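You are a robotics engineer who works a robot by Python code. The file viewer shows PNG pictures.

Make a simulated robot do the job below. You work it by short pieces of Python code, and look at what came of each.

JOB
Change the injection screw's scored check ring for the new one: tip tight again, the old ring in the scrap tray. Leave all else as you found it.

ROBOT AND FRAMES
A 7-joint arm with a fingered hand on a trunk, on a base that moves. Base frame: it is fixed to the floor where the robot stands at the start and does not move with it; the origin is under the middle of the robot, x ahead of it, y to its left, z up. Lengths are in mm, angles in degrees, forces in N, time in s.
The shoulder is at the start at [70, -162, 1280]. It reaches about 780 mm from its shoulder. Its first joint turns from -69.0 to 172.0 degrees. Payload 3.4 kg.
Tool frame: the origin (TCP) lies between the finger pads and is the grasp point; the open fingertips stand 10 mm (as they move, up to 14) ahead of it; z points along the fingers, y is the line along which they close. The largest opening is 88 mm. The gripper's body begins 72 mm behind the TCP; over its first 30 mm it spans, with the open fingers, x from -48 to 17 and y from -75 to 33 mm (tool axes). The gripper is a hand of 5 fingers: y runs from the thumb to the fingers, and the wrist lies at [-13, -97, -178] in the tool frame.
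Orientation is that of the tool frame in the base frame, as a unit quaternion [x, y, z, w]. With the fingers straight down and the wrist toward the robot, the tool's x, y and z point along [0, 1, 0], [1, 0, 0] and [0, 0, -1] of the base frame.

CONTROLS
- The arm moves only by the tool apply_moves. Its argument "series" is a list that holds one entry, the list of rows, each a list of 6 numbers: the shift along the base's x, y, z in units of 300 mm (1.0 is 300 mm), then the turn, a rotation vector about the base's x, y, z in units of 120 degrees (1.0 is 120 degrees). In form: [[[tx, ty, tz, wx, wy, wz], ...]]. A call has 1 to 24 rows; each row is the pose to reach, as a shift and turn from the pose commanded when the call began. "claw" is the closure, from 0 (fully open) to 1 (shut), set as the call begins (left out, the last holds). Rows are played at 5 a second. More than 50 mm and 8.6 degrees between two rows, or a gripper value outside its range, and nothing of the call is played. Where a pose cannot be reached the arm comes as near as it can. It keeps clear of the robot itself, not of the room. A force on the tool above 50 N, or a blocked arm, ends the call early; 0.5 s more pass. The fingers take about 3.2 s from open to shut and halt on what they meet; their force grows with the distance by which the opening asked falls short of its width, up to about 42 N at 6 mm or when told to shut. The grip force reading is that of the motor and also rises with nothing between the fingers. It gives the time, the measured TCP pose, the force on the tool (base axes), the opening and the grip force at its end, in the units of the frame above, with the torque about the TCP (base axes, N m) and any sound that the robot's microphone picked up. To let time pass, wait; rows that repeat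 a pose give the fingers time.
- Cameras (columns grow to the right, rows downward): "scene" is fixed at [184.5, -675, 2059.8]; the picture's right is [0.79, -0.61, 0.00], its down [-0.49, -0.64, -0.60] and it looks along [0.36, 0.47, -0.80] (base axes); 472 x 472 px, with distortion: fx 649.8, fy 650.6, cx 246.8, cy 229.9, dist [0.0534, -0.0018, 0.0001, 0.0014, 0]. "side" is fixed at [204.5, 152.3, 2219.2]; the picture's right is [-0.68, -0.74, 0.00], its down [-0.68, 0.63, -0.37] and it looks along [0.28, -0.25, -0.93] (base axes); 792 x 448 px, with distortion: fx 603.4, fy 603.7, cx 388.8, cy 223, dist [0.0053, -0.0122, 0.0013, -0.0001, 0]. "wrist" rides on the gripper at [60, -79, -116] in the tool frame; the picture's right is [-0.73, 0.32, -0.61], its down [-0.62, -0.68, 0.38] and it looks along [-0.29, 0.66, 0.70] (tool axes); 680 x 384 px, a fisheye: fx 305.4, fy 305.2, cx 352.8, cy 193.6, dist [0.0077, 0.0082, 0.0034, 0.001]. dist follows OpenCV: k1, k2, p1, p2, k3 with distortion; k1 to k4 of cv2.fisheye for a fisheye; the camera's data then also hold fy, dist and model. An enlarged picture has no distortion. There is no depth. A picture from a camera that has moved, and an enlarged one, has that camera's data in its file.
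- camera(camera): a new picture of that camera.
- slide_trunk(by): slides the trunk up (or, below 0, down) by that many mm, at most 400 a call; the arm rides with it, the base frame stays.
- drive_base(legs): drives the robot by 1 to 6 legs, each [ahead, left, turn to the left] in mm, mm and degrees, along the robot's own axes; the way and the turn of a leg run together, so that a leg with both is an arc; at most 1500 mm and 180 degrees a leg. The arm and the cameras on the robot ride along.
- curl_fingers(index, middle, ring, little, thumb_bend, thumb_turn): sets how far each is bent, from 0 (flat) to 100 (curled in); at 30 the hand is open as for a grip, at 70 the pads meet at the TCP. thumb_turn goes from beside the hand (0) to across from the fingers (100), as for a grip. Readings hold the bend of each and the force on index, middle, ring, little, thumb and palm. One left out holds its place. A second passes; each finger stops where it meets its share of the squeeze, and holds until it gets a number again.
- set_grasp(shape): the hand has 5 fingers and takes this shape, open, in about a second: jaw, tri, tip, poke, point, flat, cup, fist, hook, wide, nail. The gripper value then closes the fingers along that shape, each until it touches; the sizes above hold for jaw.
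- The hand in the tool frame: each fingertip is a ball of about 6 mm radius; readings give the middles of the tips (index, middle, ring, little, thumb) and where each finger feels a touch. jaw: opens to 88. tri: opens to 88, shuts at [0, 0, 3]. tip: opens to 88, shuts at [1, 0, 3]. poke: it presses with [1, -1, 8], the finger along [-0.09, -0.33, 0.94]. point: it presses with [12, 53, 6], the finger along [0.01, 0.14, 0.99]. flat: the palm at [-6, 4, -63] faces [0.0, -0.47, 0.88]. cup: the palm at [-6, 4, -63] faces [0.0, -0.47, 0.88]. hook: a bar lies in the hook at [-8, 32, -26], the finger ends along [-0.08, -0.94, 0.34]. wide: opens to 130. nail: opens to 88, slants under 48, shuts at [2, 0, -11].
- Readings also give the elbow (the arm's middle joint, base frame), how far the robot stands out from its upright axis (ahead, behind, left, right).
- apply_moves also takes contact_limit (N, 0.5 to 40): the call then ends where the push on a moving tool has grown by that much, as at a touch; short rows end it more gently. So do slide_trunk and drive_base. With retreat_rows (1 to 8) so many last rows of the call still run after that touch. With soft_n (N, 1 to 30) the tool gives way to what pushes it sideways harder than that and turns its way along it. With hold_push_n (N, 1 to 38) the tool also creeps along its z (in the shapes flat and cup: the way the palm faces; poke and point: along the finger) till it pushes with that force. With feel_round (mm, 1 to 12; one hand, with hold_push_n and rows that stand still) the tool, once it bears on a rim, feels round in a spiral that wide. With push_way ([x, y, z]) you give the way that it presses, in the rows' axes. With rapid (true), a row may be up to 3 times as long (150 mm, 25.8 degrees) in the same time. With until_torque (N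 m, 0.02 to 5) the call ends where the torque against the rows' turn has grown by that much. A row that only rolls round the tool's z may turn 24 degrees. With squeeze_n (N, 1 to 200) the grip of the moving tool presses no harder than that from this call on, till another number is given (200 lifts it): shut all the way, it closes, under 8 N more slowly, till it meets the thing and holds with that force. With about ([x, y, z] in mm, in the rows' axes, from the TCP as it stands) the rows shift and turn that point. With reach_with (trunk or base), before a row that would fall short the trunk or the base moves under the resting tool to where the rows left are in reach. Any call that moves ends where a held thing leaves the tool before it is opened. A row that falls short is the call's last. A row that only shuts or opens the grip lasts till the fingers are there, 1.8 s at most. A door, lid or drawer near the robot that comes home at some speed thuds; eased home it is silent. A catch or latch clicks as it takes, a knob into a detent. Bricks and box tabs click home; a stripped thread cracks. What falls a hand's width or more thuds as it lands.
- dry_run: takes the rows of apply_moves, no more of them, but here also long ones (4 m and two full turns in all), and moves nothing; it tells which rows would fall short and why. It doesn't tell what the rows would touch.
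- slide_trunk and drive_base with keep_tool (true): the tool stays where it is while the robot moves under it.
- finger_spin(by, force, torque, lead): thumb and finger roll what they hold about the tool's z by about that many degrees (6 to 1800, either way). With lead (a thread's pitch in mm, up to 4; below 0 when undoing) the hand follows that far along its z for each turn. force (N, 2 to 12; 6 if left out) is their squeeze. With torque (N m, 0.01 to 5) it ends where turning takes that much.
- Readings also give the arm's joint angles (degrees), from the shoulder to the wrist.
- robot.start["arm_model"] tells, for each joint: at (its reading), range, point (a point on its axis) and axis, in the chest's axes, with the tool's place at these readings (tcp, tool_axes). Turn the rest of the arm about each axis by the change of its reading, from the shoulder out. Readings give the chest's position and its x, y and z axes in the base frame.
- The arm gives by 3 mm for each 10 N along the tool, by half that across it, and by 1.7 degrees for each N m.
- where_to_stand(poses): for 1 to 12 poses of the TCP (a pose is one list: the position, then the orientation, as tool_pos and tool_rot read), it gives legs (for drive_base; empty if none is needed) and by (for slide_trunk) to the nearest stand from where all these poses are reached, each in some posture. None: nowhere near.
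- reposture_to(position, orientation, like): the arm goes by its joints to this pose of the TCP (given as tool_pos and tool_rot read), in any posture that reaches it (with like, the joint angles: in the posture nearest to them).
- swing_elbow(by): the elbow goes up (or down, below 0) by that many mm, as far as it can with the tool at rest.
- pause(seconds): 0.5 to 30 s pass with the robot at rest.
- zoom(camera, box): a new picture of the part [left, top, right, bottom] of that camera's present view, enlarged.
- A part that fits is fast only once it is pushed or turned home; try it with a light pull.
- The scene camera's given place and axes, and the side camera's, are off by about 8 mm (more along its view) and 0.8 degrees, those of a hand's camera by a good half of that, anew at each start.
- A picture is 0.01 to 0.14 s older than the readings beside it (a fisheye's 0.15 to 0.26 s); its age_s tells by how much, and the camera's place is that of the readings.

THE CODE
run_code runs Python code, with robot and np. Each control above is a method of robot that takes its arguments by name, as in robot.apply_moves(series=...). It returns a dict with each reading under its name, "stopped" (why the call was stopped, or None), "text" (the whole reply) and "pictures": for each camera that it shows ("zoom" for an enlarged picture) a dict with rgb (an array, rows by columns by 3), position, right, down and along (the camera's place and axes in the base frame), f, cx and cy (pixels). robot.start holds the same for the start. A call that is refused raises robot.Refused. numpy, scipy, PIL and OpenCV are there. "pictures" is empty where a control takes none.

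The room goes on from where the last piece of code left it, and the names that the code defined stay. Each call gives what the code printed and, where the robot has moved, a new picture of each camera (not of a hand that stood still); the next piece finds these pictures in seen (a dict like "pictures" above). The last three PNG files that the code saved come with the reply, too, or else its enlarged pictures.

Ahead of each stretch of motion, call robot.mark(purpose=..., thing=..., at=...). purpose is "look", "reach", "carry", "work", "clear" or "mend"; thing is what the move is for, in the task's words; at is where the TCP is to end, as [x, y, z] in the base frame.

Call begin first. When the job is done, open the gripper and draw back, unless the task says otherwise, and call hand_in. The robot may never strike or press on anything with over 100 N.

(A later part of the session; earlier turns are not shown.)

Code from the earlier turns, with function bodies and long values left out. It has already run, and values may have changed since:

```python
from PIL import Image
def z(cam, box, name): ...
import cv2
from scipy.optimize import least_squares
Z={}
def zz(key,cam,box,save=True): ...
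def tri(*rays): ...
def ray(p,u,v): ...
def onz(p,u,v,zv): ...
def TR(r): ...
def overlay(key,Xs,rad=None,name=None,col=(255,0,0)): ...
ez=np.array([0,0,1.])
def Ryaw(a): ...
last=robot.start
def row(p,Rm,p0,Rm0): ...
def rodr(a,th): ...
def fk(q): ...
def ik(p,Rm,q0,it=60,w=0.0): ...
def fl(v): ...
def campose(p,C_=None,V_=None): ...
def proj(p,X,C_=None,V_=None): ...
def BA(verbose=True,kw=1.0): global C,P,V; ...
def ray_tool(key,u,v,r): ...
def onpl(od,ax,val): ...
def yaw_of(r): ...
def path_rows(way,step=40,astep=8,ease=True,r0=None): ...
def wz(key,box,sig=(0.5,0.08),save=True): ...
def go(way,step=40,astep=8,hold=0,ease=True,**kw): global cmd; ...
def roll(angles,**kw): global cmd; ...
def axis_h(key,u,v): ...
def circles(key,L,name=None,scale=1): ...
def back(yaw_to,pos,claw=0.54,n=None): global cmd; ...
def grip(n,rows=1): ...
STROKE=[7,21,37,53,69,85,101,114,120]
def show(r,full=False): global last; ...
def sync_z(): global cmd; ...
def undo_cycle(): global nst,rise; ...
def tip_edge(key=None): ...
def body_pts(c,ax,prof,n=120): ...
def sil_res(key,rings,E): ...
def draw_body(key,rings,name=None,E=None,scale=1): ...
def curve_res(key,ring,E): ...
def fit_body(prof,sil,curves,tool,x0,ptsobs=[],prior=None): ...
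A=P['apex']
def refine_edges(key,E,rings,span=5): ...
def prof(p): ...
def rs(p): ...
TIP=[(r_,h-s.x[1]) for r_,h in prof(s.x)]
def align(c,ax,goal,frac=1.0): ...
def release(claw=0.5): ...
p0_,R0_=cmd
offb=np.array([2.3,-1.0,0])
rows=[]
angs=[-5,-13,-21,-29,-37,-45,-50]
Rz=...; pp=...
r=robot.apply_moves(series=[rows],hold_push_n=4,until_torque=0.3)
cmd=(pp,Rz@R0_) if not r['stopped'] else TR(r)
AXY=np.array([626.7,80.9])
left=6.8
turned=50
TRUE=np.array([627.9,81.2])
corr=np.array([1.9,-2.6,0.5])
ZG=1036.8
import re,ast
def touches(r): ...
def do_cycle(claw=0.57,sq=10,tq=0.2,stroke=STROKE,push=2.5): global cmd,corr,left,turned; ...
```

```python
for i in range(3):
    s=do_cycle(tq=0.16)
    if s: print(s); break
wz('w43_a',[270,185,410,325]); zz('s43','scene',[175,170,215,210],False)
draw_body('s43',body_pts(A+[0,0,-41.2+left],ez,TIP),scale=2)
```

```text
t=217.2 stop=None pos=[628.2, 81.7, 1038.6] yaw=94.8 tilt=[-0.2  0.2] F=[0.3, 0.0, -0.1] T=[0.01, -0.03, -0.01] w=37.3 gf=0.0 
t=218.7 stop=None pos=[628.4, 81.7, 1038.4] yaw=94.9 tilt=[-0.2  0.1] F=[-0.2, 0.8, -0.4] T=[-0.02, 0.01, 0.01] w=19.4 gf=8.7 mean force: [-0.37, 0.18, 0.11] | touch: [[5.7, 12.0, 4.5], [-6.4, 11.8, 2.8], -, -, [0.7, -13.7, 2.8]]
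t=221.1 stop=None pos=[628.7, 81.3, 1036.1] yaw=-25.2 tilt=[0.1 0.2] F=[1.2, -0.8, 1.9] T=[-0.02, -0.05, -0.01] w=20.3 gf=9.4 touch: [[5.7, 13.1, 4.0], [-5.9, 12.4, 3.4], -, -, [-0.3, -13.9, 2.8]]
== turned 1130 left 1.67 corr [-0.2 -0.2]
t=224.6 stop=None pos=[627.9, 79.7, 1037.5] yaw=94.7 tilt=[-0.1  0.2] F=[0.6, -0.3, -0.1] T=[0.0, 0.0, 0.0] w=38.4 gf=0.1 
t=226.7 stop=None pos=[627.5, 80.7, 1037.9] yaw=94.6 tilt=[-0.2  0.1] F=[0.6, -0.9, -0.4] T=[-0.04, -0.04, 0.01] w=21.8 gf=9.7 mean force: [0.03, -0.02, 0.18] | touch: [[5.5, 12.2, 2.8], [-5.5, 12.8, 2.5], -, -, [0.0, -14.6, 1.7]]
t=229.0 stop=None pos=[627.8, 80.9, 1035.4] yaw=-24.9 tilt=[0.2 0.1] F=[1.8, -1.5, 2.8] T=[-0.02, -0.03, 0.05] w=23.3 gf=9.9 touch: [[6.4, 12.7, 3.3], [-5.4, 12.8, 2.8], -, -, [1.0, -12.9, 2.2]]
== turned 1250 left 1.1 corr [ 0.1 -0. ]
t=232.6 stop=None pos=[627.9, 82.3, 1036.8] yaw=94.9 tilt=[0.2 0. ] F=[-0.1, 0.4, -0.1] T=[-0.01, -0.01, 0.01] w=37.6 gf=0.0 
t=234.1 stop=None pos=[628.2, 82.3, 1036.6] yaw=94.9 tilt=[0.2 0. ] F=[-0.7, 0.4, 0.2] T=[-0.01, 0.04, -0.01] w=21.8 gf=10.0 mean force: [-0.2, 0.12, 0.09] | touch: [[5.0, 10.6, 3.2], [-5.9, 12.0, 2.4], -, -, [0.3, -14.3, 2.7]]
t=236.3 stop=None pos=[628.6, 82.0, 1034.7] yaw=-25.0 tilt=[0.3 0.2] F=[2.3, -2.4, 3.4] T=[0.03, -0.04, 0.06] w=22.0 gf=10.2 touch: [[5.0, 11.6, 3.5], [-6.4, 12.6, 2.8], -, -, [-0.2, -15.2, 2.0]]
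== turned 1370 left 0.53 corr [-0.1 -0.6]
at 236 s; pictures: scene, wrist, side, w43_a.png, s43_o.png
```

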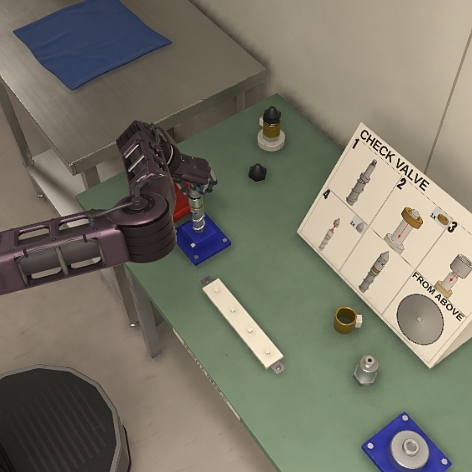

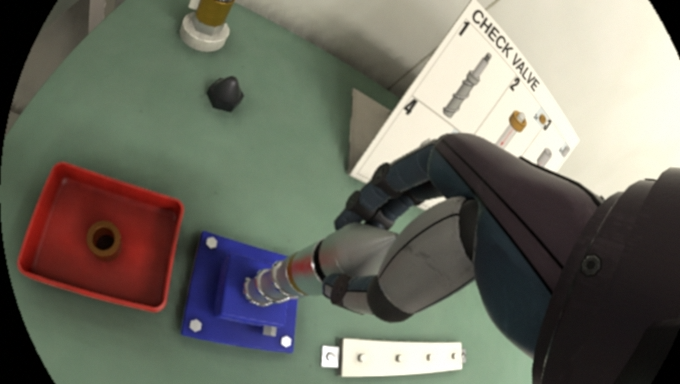

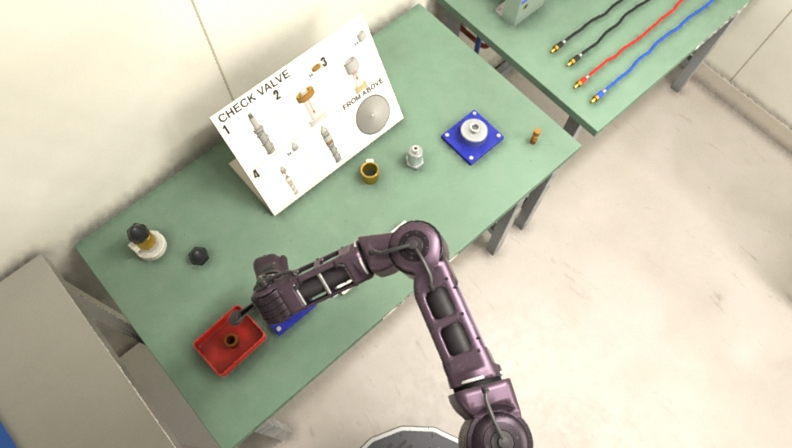

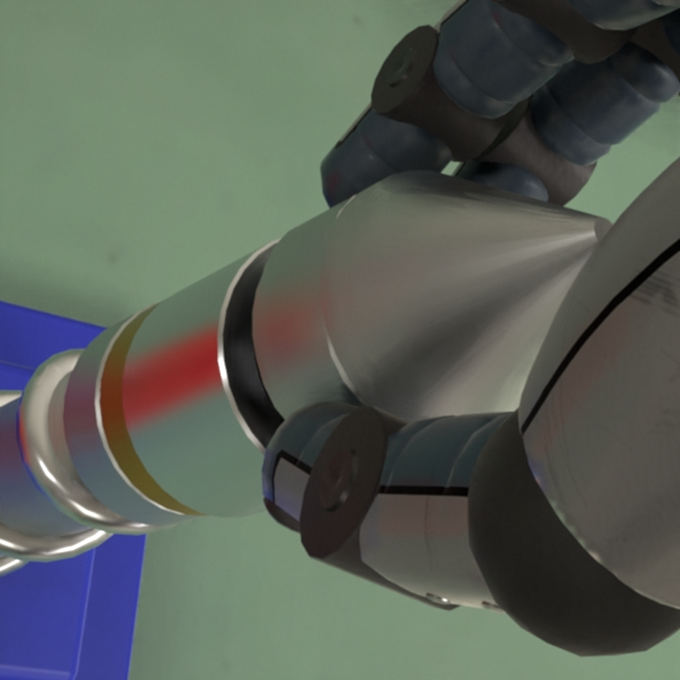

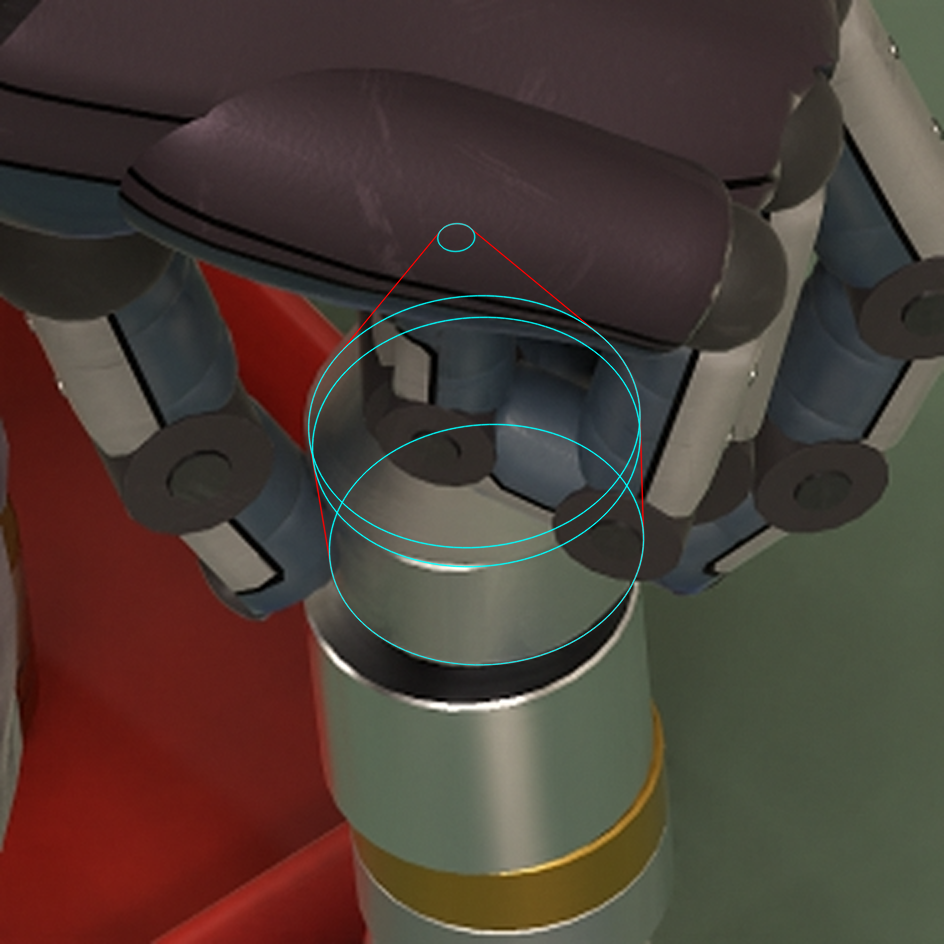

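```python
ZG=1036.6
s=do_cycle(sq=32,tq=0.5,stroke=list(range(5,121,5)),push=2); print(s)
print(last['text'])
wz('w44_a',[270,185,410,325]); zz('s44','scene',[172,175,222,225])
```

```text
t=239.3 stop=None pos=[625.9, 81.4, 1036.8] yaw=95.4 tilt=[0.1 0.2] F=[0.6, -0.4, 0.0] T=[0.04, -0.02, -0.02] w=38.6 gf=0.1 
t=240.8 stop=None pos=[627.3, 80.7, 1036.3] yaw=95.0 tilt=[-0.   0.1] F=[-2.0, -2.0, 0.6] T=[-0.03, 0.01, 0.0] w=17.3 gf=32.1 mean force: [-0.52, -0.19, 0.15] | touch: [[8.2, 10.7, 2.8], [-9.9, 10.9, 2.4], -, -, [0.9, -14.9, 1.9]]
t=247.1 stop=stopped in row 24: the held thing left the tool; the commanded pose is now the measured one pos=[640.1, 80.7, 1037.1] yaw=-22.2 tilt=[1.3 0.6] F=[16.1, -0.1, -2.4] T=[0.01, -0.02, 0.09] w=3.6 gf=31.9 touch: [-, [-8.4, 2.9, 2.5], -, -, -] | stopped in row 24: the held thing left the tool; the commanded pose is now the measured one
!! stopped; cmd resynced
== turned 1487 left -0.02 corr [ 0.8 -0.6]
torque
time_s: 247.1
tool_pos: [640.1, 80.7, 1037.1]
tool_rot: [0.83, 0.558, 0.012, 0.002]
wrist_force: [16.1, -0.1, -2.4]
wrist_torque: [0.01, -0.02, 0.09]
grip_width: 3.6
grip_force: 31.9
shape: tri
bend: [71.0, 70.0, 100.0, 100.0, 76.0, 94.0]
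finger forces: [0.0, 13.3, 0.0, 0.0, 0.0, 0.1]
fingertips: [[6.3, 4.1, 2.0], [-8.0, 6.7, 1.7], [-21.2, -3.5, -54.8], [-31.2, -4.3, -59.3], [13.9, 9.9, -7.9]]
touch: [-, [-8.4, 2.9, 2.5], -, -, -]
joint angles: [94.0, 28.7, -107.5, 97.0, 52.1, -76.6, 100.5]
elbow: [410.5, -113.1, 1287.8]
joints allow a turn about the tool's z of: [60.0, -60.0]
trunk travel left (down, up): [-761.0, 179.0]
robot x, y, heading: [56.1, 167.6, 0.2]
stands out: [618.0, 261.0, 261.0, 357.0]
chest position: [65.2, 168.1, 1274.7]
chest axes: [[1.0, 0.0011, -0.0052], [-0.0011, 1.0, 0.0014], [0.0052, -0.0014, 1.0]]
stopped in row 24: the held thing left the tool; the commanded pose is now the measured one
at 247 s; pictures: scene, wrist, side, w44_a.png, s44.png
```

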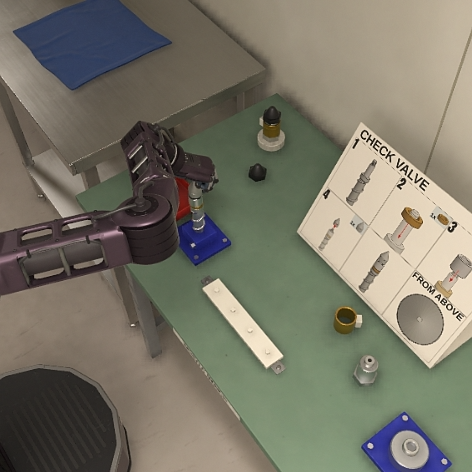

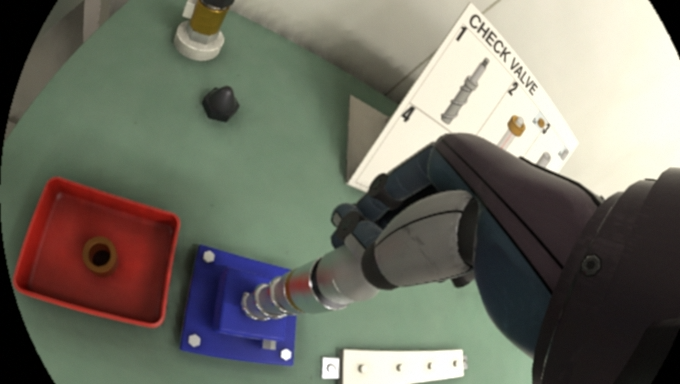

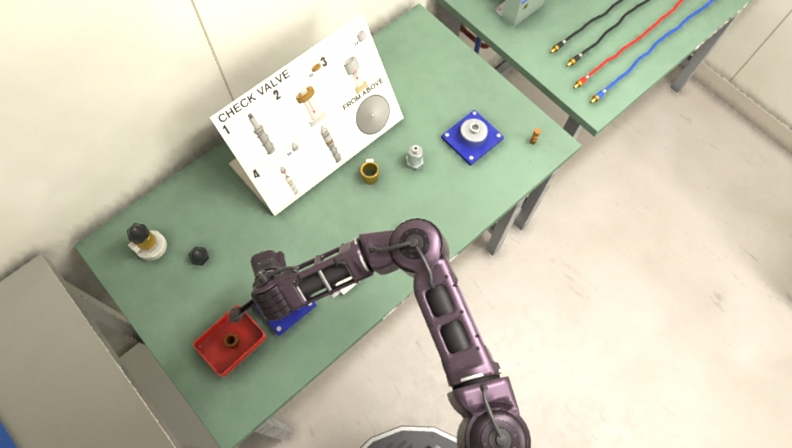

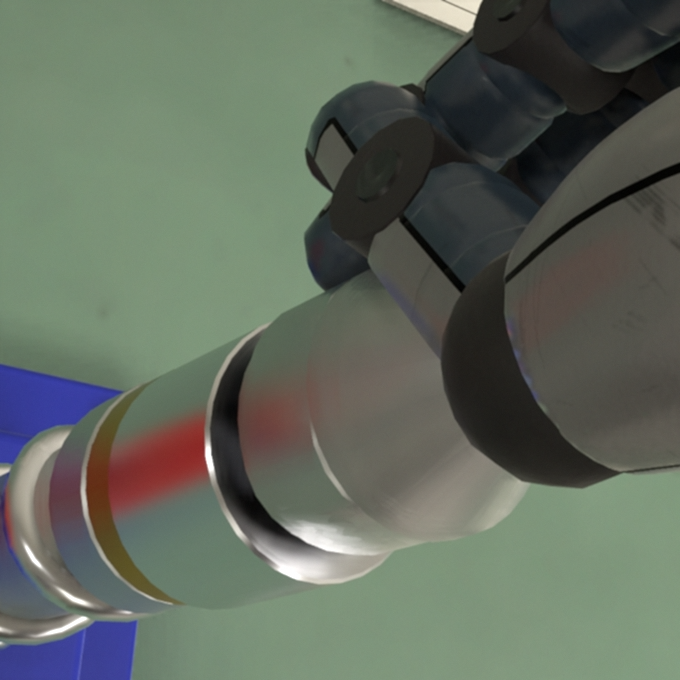

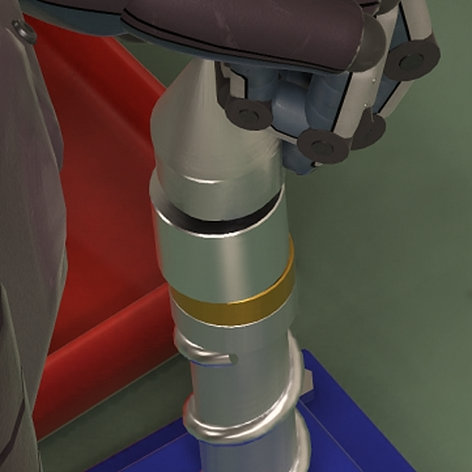

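```python
cmd=TR(last)
robot.mark(purpose='mend',thing='screw tip',at=[628,81,1037])
r=go([(cmd[0]+[2,0,10],cmd[1]),(cmd[0]+[0,0,42],Ryaw(-15))],step=10)
wz('w45_a',[250,165,430,345]); zz('s45','scene',[172,175,222,225])
```

```text
t=248.8 stop=None pos=[633.5, 83.5, 1077.3] yaw=-15.0 tilt=[-0.1 -0.2] F=[-0.7, -0.4, -0.1] T=[-0.03, -0.01, 0.01] w=2.2 gf=0.1
at 249 s; pictures: scene, wrist, side, w45_a.png, s45.png
```

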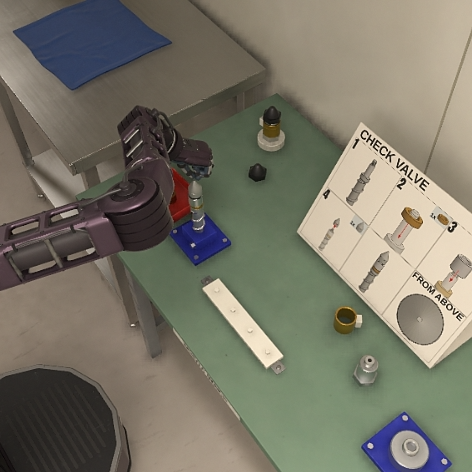

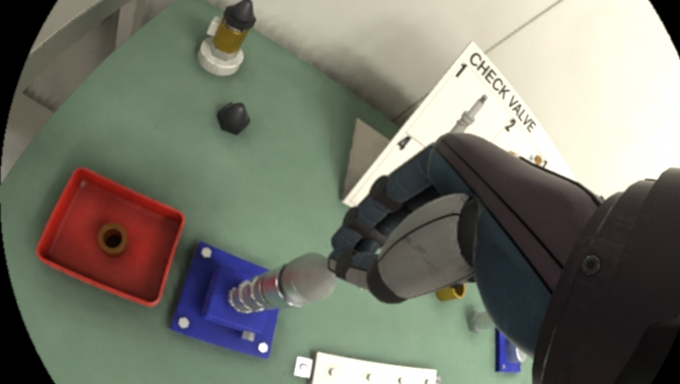

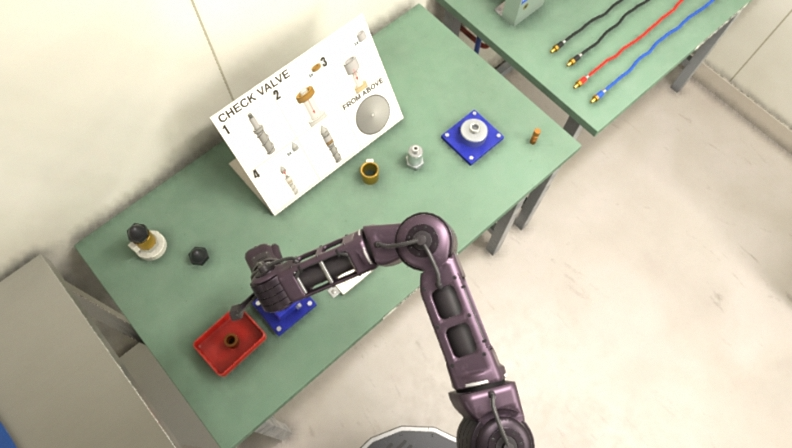

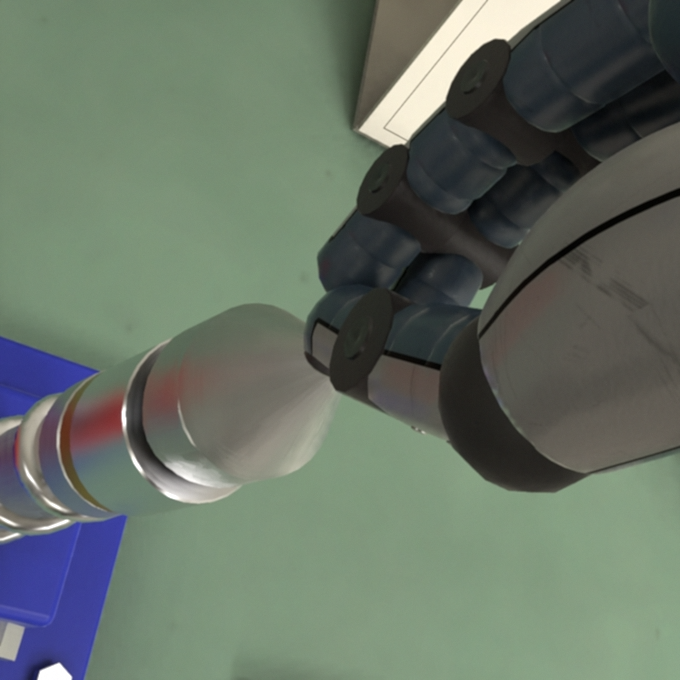

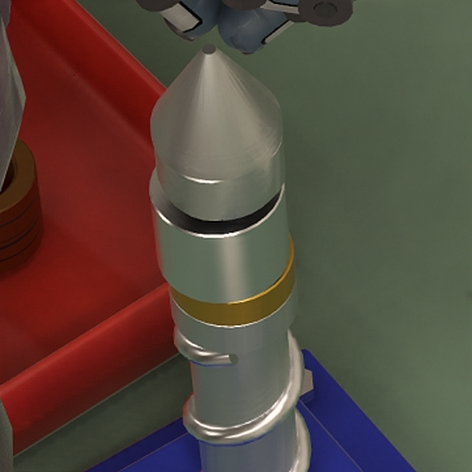

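```python
cmd=(np.array(last['tool_pos']),Ryaw(-15))
def shift(a,b,box):
    x0,y0,x1,y1=box
    f=lambda im: im.astype(np.float32)
    A_=f(a); B_=f(b); A_=cv2.GaussianBlur(A_,(0,0),1.0); B_=cv2.GaussianBlur(B_,(0,0),1.0)
    from scipy.ndimage import shift as sh_
    def res(p):
        Bs=sh_(B_[y0-6:y1+6,x0-6:x1+6],(-p[1],-p[0],0),order=3)[6:-6,6:-6]
        return ((Bs*p[2]+p[3])-A_[y0:y1,x0:x1]).ravel()
    s=least_squares(res,[0.01,0.01,1,0],loss='soft_l1',f_scale=4); return s.x[:2].round(2)
a=Z['s_tip']['rgb']; b=Z['s45']['rgb']
print('px/mm',proj(Z['s45'],A+ez)-proj(Z['s45'],A))
for nm,bx in [('apex',(196,40,222,62)),('left cone',(150,70,195,115)),('right cone',(232,62,280,115)),('highlight',(185,174,235,190)),('flight (fixed)',(175,330,245,370)),('flight2 (fixed)',(185,400,290,450))]: print(nm,shift(a,b,bx))
Image.fromarray(cv2.resize(np.concatenate([a[30:250,135:305],b[30:250,135:305]],1),None,fx=4,fy=4,interpolation=cv2.INTER_CUBIC)).save('cmp.png')
```

```text
px/mm [-0.30059417 -3.04305078]
apex [-0.13  0.16]
left cone [-0.12  0.13]
right cone [ 0.13 -0.01]
highlight [-0.08 -0.05]
flight (fixed) [0.01 0.01]
flight2 (fixed) [0.04 0.02]
at 249 s; pictures: cmp.png
```

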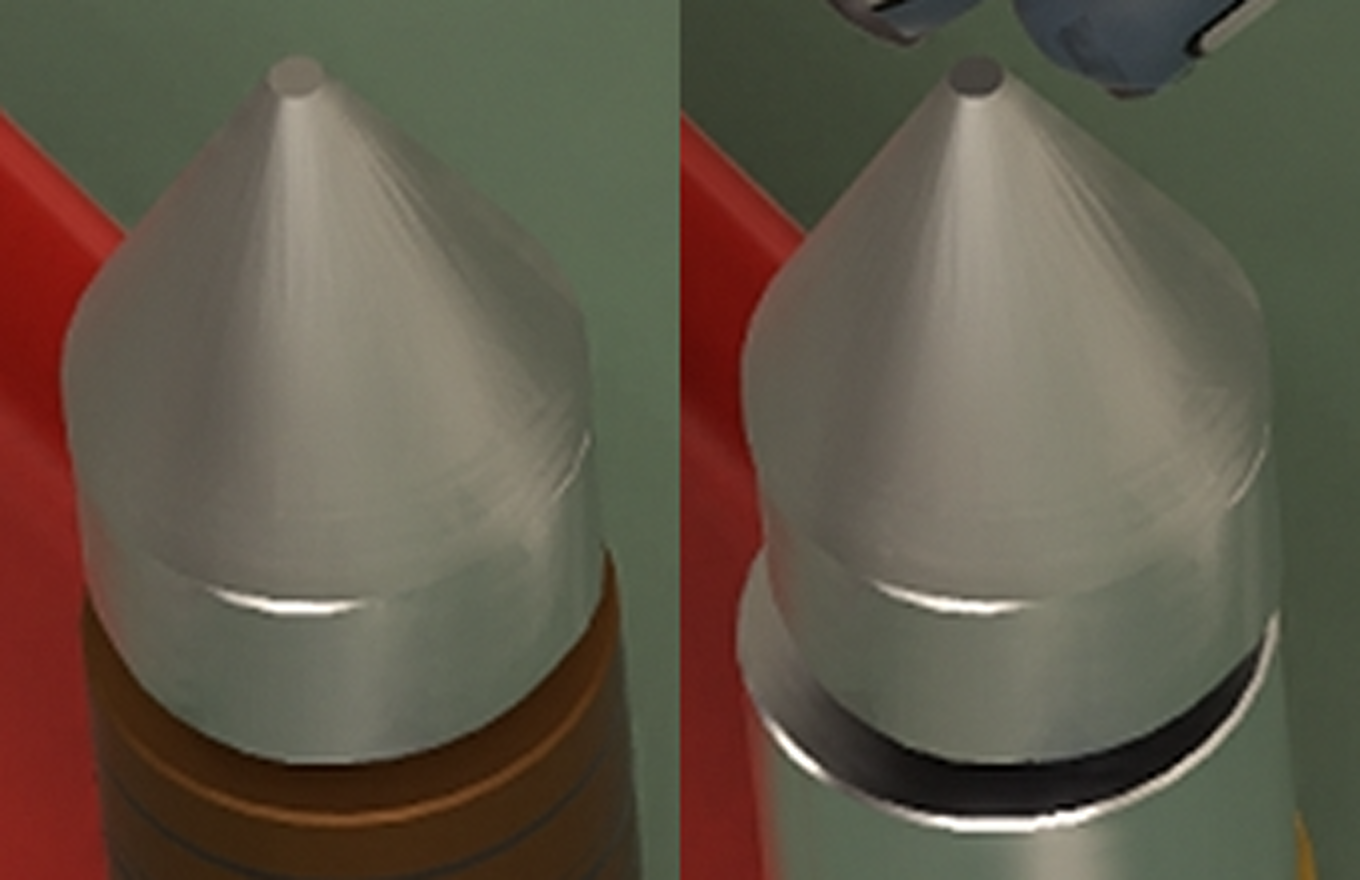

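```python
def unwrap(key,az,hs,rf):
    p=Z[key]; im=p['rgb'].astype(np.float32).mean(2)
    a,h=np.meshgrid(np.radians(az),hs); r_=rf(h)
    X=np.stack([A[0]+r_*np.cos(a),A[1]+r_*np.sin(a),A[2]+h],-1); uv=proj(p,X).astype(np.float32)
    u=cv2.remap(im,uv[...,0],uv[...,1],cv2.INTER_CUBIC); return u-cv2.GaussianBlur(u,(0,0),7)
rf=lambda h: np.minimum(1.6+(-h)*13/24.4,14.55)
zz('d45','side',[252,268,302,318])
outs=[]
for k0,k1,az,hs in [('s_tip','s45',np.arange(-190,-40,0.5),np.arange(-26,-6,0.15))]:
    u0=unwrap(k0,az,hs,rf); u1=unwrap(k1,az,hs,rf); outs+=[u0,u1]
    u0=u0-cv2.blur(u0,(15,1)); u1=u1-cv2.blur(u1,(15,1))
    cc=[(s*0.5,round(float(np.corrcoef(u0[:,40:-40].ravel(),np.roll(u1,-s,1)[:,40:-40].ravel())[0,1]),2)) for s in range(-30,31)]
    print(sorted(cc,key=lambda c:-c[1])[:8])
Image.fromarray(cv2.resize(np.clip(np.concatenate(outs,0)*14+128,0,255).astype(np.uint8),None,fx=3,fy=3)).save('unw.png')
```

```text
[(-4.0, 0.46), (-3.5, 0.44), (-4.5, 0.43), (6.5, 0.38), (6.0, 0.37), (-3.0, 0.36), (7.0, 0.36), (-5.0, 0.34)]
at 249 s; pictures: d45.png, unw.png
```

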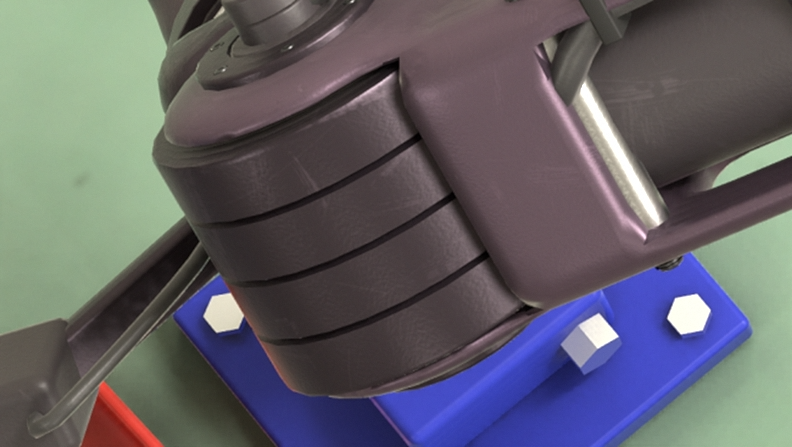

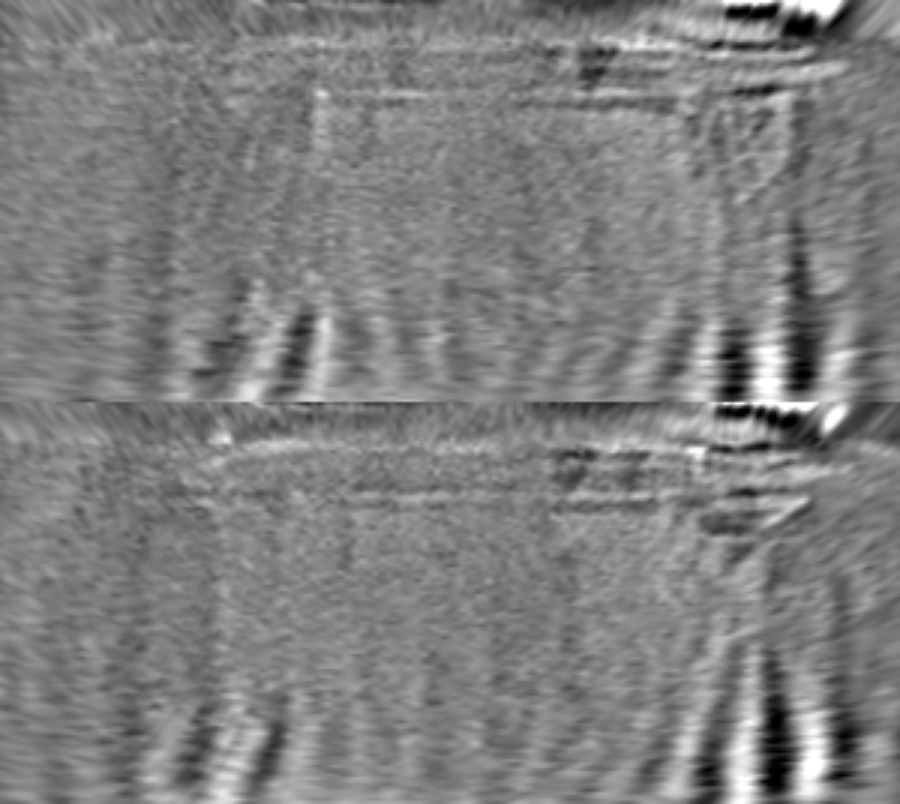

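```python
p0_=cmd[0]
way=[([630,82.3,1082],Ryaw(5)),([628.3,81.5,1078],Ryaw(22)),([628.3,81.5,1060],Ryaw(25)),([628.3,81.5,1038],Ryaw(25))]
r=go(way,step=13,astep=5,hold=1,claw=0.48)
wz('w46_a',[270,185,410,325],save=False); draw_body('w46_a',body_pts(A-41.2*ez,ez,TIP))
```

```text
t=251.6 stop=None pos=[627.5, 80.9, 1039.9] yaw=24.9 tilt=[0.1 0.1] F=[-0.6, -0.4, 0.2] T=[-0.03, -0.03, 0.0] w=44.9 gf=0.1
at 252 s; pictures: scene, wrist, side, w46_a_o.png
```

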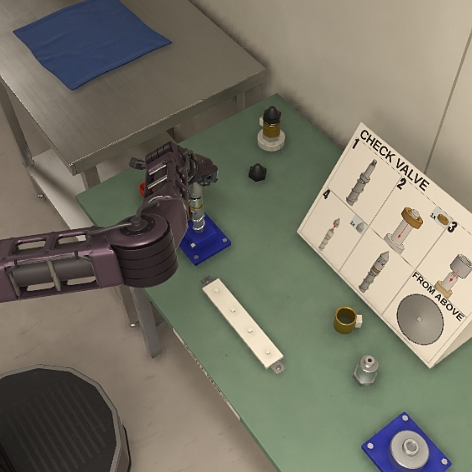

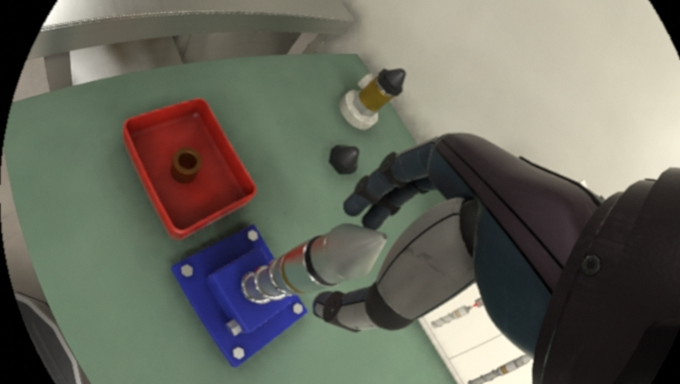

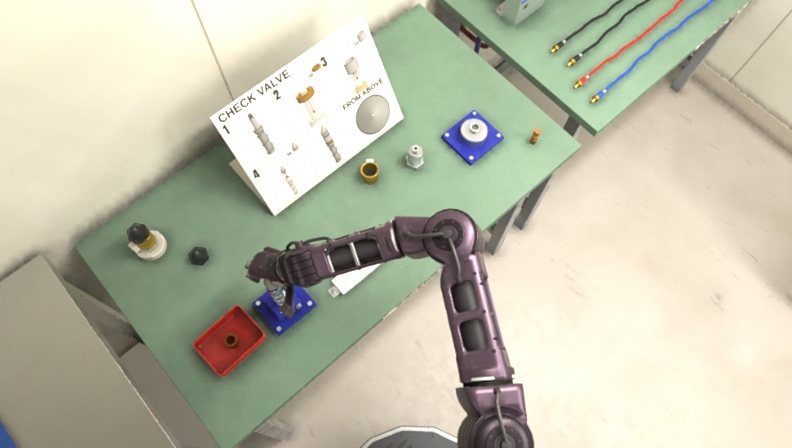

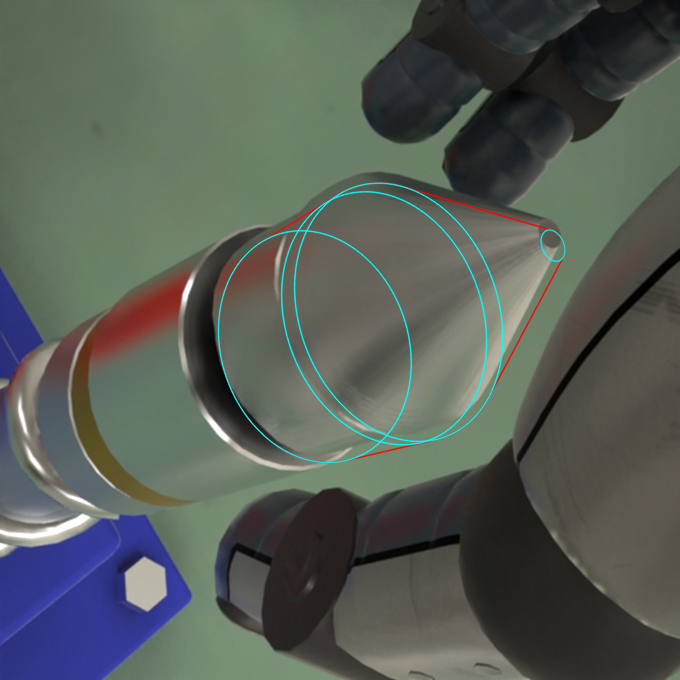

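```python
t,R=TR(last); a_t=onpl(ray_tool('w46_a',550,232,last),2,-(A[2]-t[2])); print(a_t.round(1))
d=R@np.array([a_t[0]-1.2,a_t[1]-0.6,0])
r=go([(cmd[0]+[d[0],d[1],-3],Ryaw(25))],hold=5,claw=0.84,squeeze_n=20)
print(r['bend'],r['finger forces'])
wz('w47_a',[270,185,410,325])
robot.mark(purpose='work',thing='screw tip',at=fl(cmd[0].round(0)))
keep=cmd[0].copy()
r=roll([-2*i for i in range(1,10)],until_torque=0.25)
print(r['bend'],r['finger forces'],r['fingertips'])
wz('w48_a',[270,185,410,325]); zz('s48','scene',[172,175,222,225])
```

```text
[  1.2   3.4 -26.1]
t=253.3 stop=None pos=[630.1, 80.4, 1037.0] yaw=24.9 tilt=[0.1 0.1] F=[-3.1, -2.1, 0.1] T=[0.02, 0.05, 0.03] w=19.4 gf=20.2 mean force: [-1.59, -0.91, 0.24] | touch: [[5.9, 12.2, 2.8], [-6.6, 11.1, 3.0], -, -, [0.1, -15.9, 1.5]]
[62.0, 64.0, 100.0, 100.0, 60.0, 100.0] [9.2, 8.0, 0.1, 0.1, 18.7, 0.0]
t=255.8 stop=None pos=[631.0, 80.5, 1036.5] yaw=7.5 tilt=[0. 0.] F=[-4.0, -1.8, -0.7] T=[-0.01, 0.06, 0.2] w=18.2 gf=19.8 touch: [[6.2, 10.0, 3.3], [-4.6, 10.8, 3.3], -, -, [-1.8, -16.9, 1.8]]
[64.0, 63.0, 100.0, 100.0, 60.0, 100.0] [9.7, 8.9, 0.0, 0.0, 19.7, 0.1] [[7.3, 13.5, 2.8], [-6.5, 13.9, 3.0], [-21.1, -4.0, -55.2], [-29.9, -5.5, -58.1], [-0.5, -20.6, 2.4]]
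at 256 s; pictures: scene, wrist, side, w47_a.png, w48_a.png, s48.png
```

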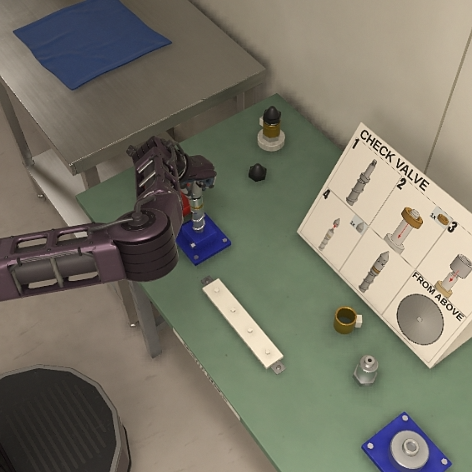

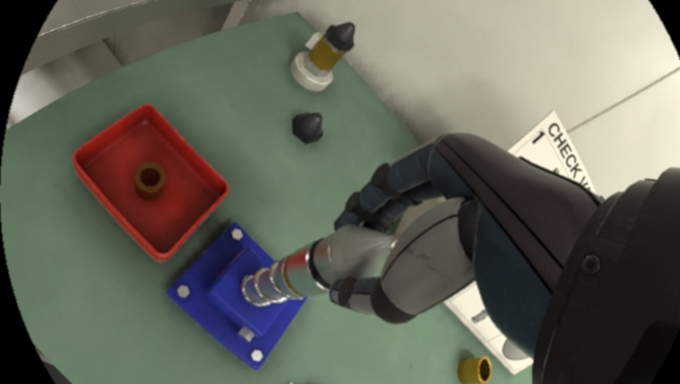

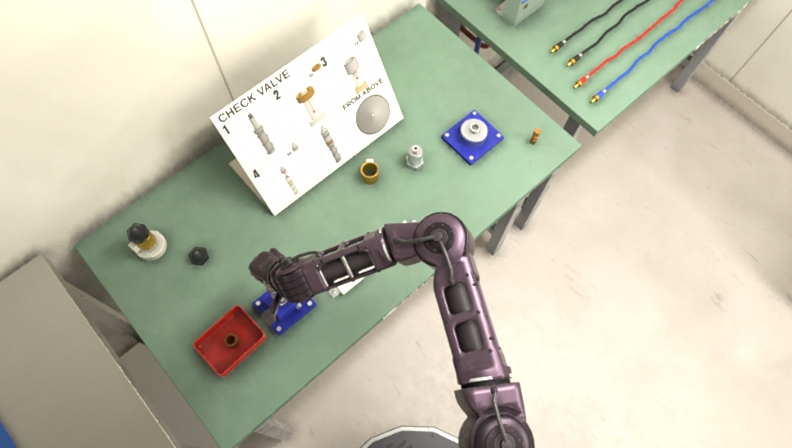

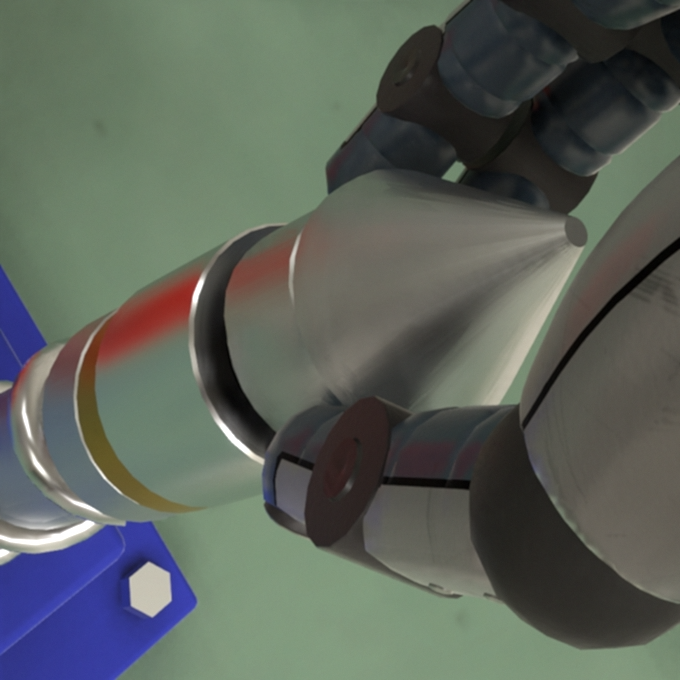

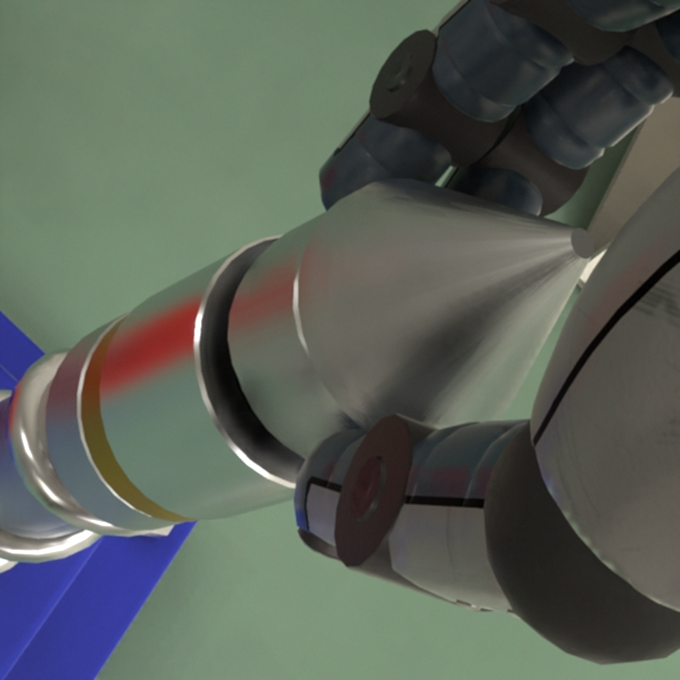

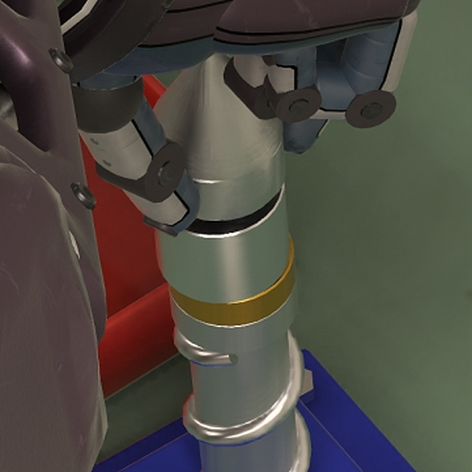

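```python
def rot_between(k0,k1,a0=-135,a1=-55,h0=-26,h1=-12,name='unw.png'):
    az=np.arange(a0-20,a1+20,0.5); hs=np.arange(h0,h1,0.15)
    u0=unwrap(k0,az,hs,rf); u1=unwrap(k1,az,hs,rf)
    Image.fromarray(cv2.resize(np.clip(np.concatenate([u0,u1],0)*14+128,0,255).astype(np.uint8),None,fx=4,fy=4)).save(name)
    u0=np.clip(u0-cv2.blur(u0,(15,1)),-3,3); u1=np.clip(u1-cv2.blur(u1,(15,1)),-3,3)
    cc=[(s*0.5,round(float(np.corrcoef(np.roll(u0,s,1)[:,40:-40].ravel(),u1[:,40:-40].ravel())[0,1]),2)) for s in range(-40,41)]
    print(sorted(cc,key=lambda c:-c[1])[:8])
rot_between('s45','s48',-140,-75,-27,-6)
a=Z['s45']['rgb']; b=Z['s48']['rgb']
print(shift(a,b,(198,174,235,190)),shift(a,b,(205,212,265,226)),shift(a,b,(175,330,245,370)))
Image.fromarray(cv2.resize(np.concatenate([a[30:250,135:305],b[30:250,135:305]],1),None,fx=4,fy=4,interpolation=cv2.INTER_CUBIC)).save('cmp.png')
```

```text
[(0.0, 0.34), (-0.5, 0.3), (0.5, 0.29), (-1.0, 0.19), (1.0, 0.18), (10.0, 0.1), (10.5, 0.1), (-1.5, 0.08)]
[0.58 0.01] [ 0.02 -0.  ] [0.01 0.01]
at 256 s; pictures: unw.png, cmp.png
```

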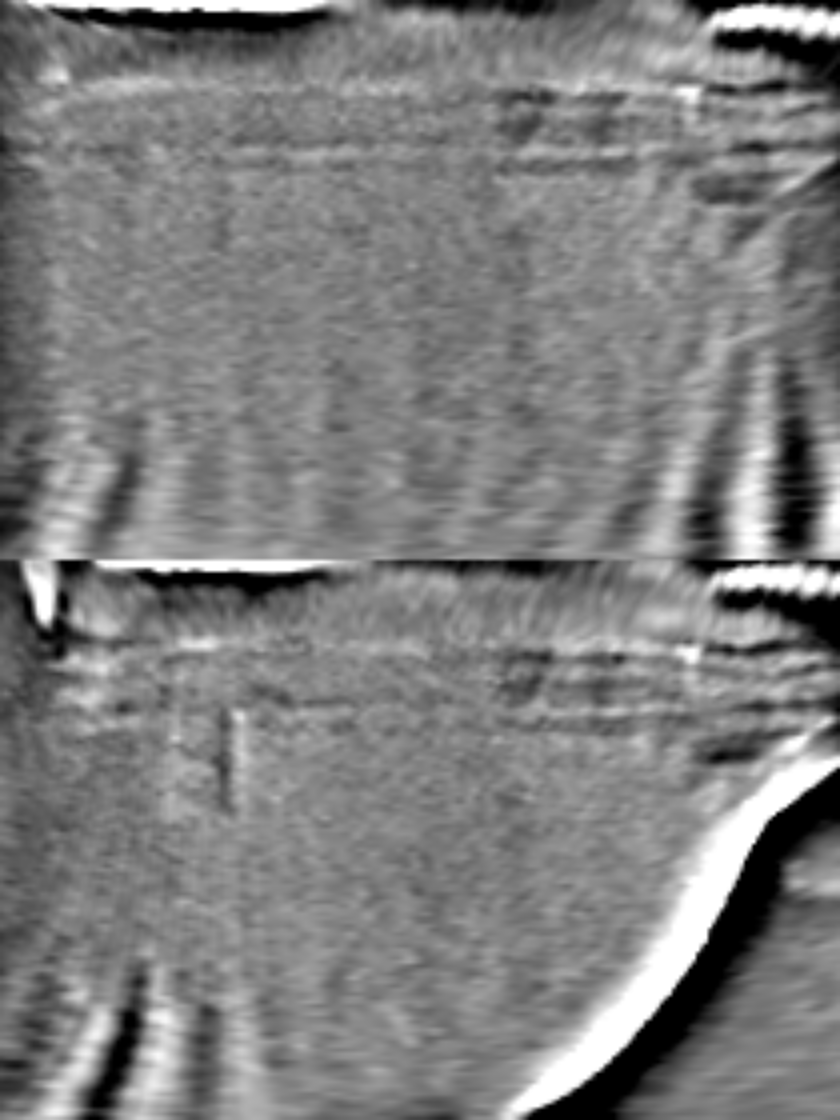

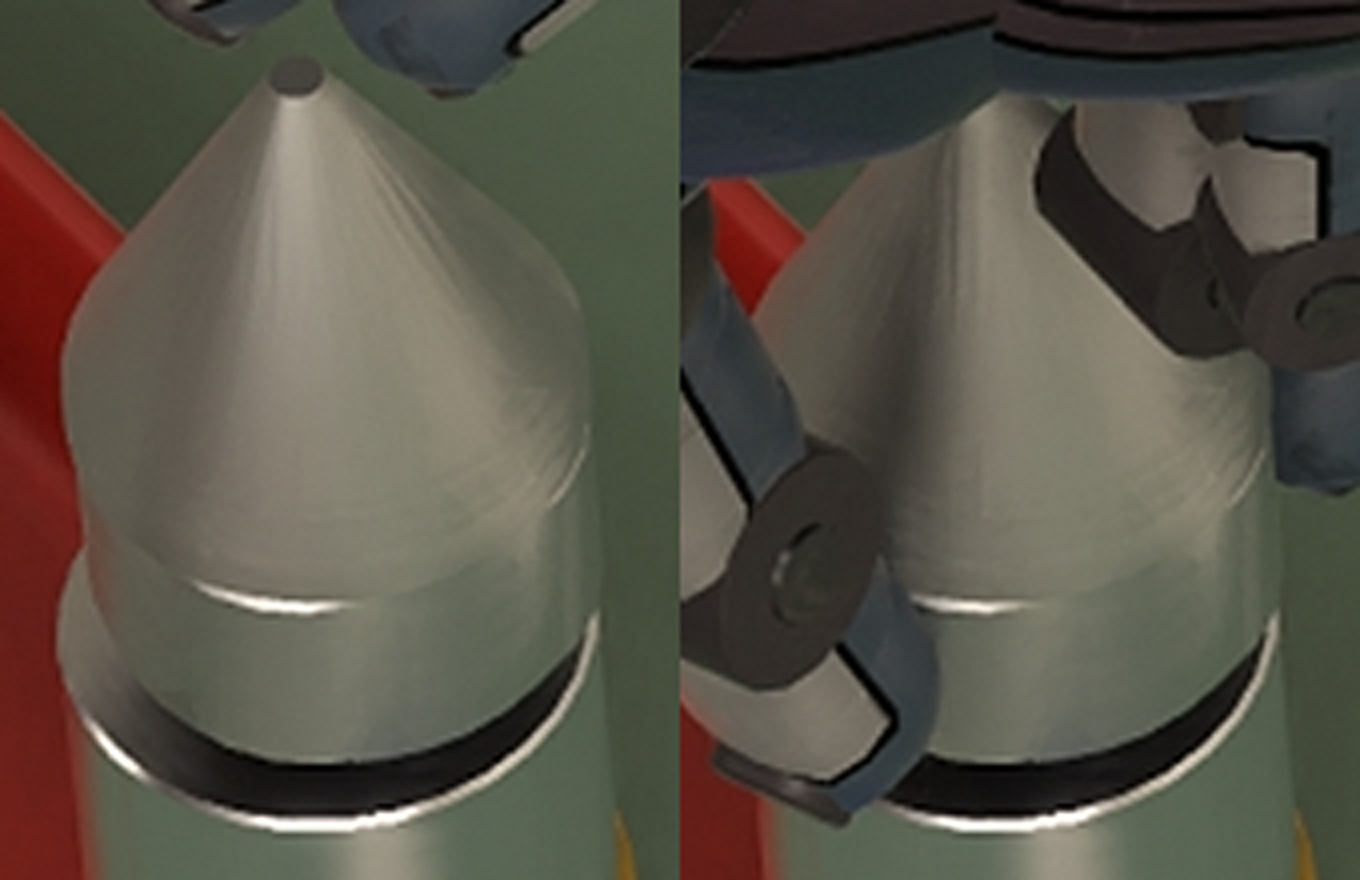

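```python
robot.mark(purpose='clear',thing='screw tip',at=[500,-20,1170])
r=release(0.45)
p0_,R0_=cmd
r=go([(p0_+[0,0,55],R0_),([600,58,1135],Ryaw(10)),([500,-20,1170],Ryaw(15))],step=28,claw=0.0)
zz('s49','scene',[172,175,222,225],False); rot_between('s45','s49',-150,-60,-27,-6); rot_between('s_tip','s49',-150,-60,-27,-6)
print(shift(Z['s_tip']['rgb'],Z['s49']['rgb'],(196,40,222,62)))
zz('fin1','scene',[130,160,240,270]); zz('fin2','side',[180,255,340,385])
wz('w50_a',[150,20,400,270])
```

```text
t=257.7 stop=None pos=[631.1, 81.0, 1036.7] yaw=7.5 tilt=[-0.1  0.1] F=[0.4, -0.8, 0.0] T=[0.0, -0.01, -0.01] w=47.6 gf=0.1 mean force: [-0.76, -0.53, 0.17]
t=260.2 stop=None pos=[499.4, -20.3, 1171.5] yaw=15.1 tilt=[-0.   0.2] F=[-0.3, -0.1, 0.3] T=[-0.02, 0.0, 0.03] w=87.2 gf=0.0 
[(0.0, 0.78), (-0.5, 0.68), (0.5, 0.68), (-1.0, 0.46), (1.0, 0.46), (-10.0, 0.22), (-9.5, 0.22), (-1.5, 0.22)]
[(-4.0, 0.41), (-3.5, 0.4), (-4.5, 0.37), (-3.0, 0.33), (6.5, 0.33), (6.0, 0.32), (7.0, 0.3), (-5.0, 0.29)]
[ 0.16 -0.01]
at 260 s; pictures: scene, wrist, side, fin1.png, fin2.png, w50_a.png
```

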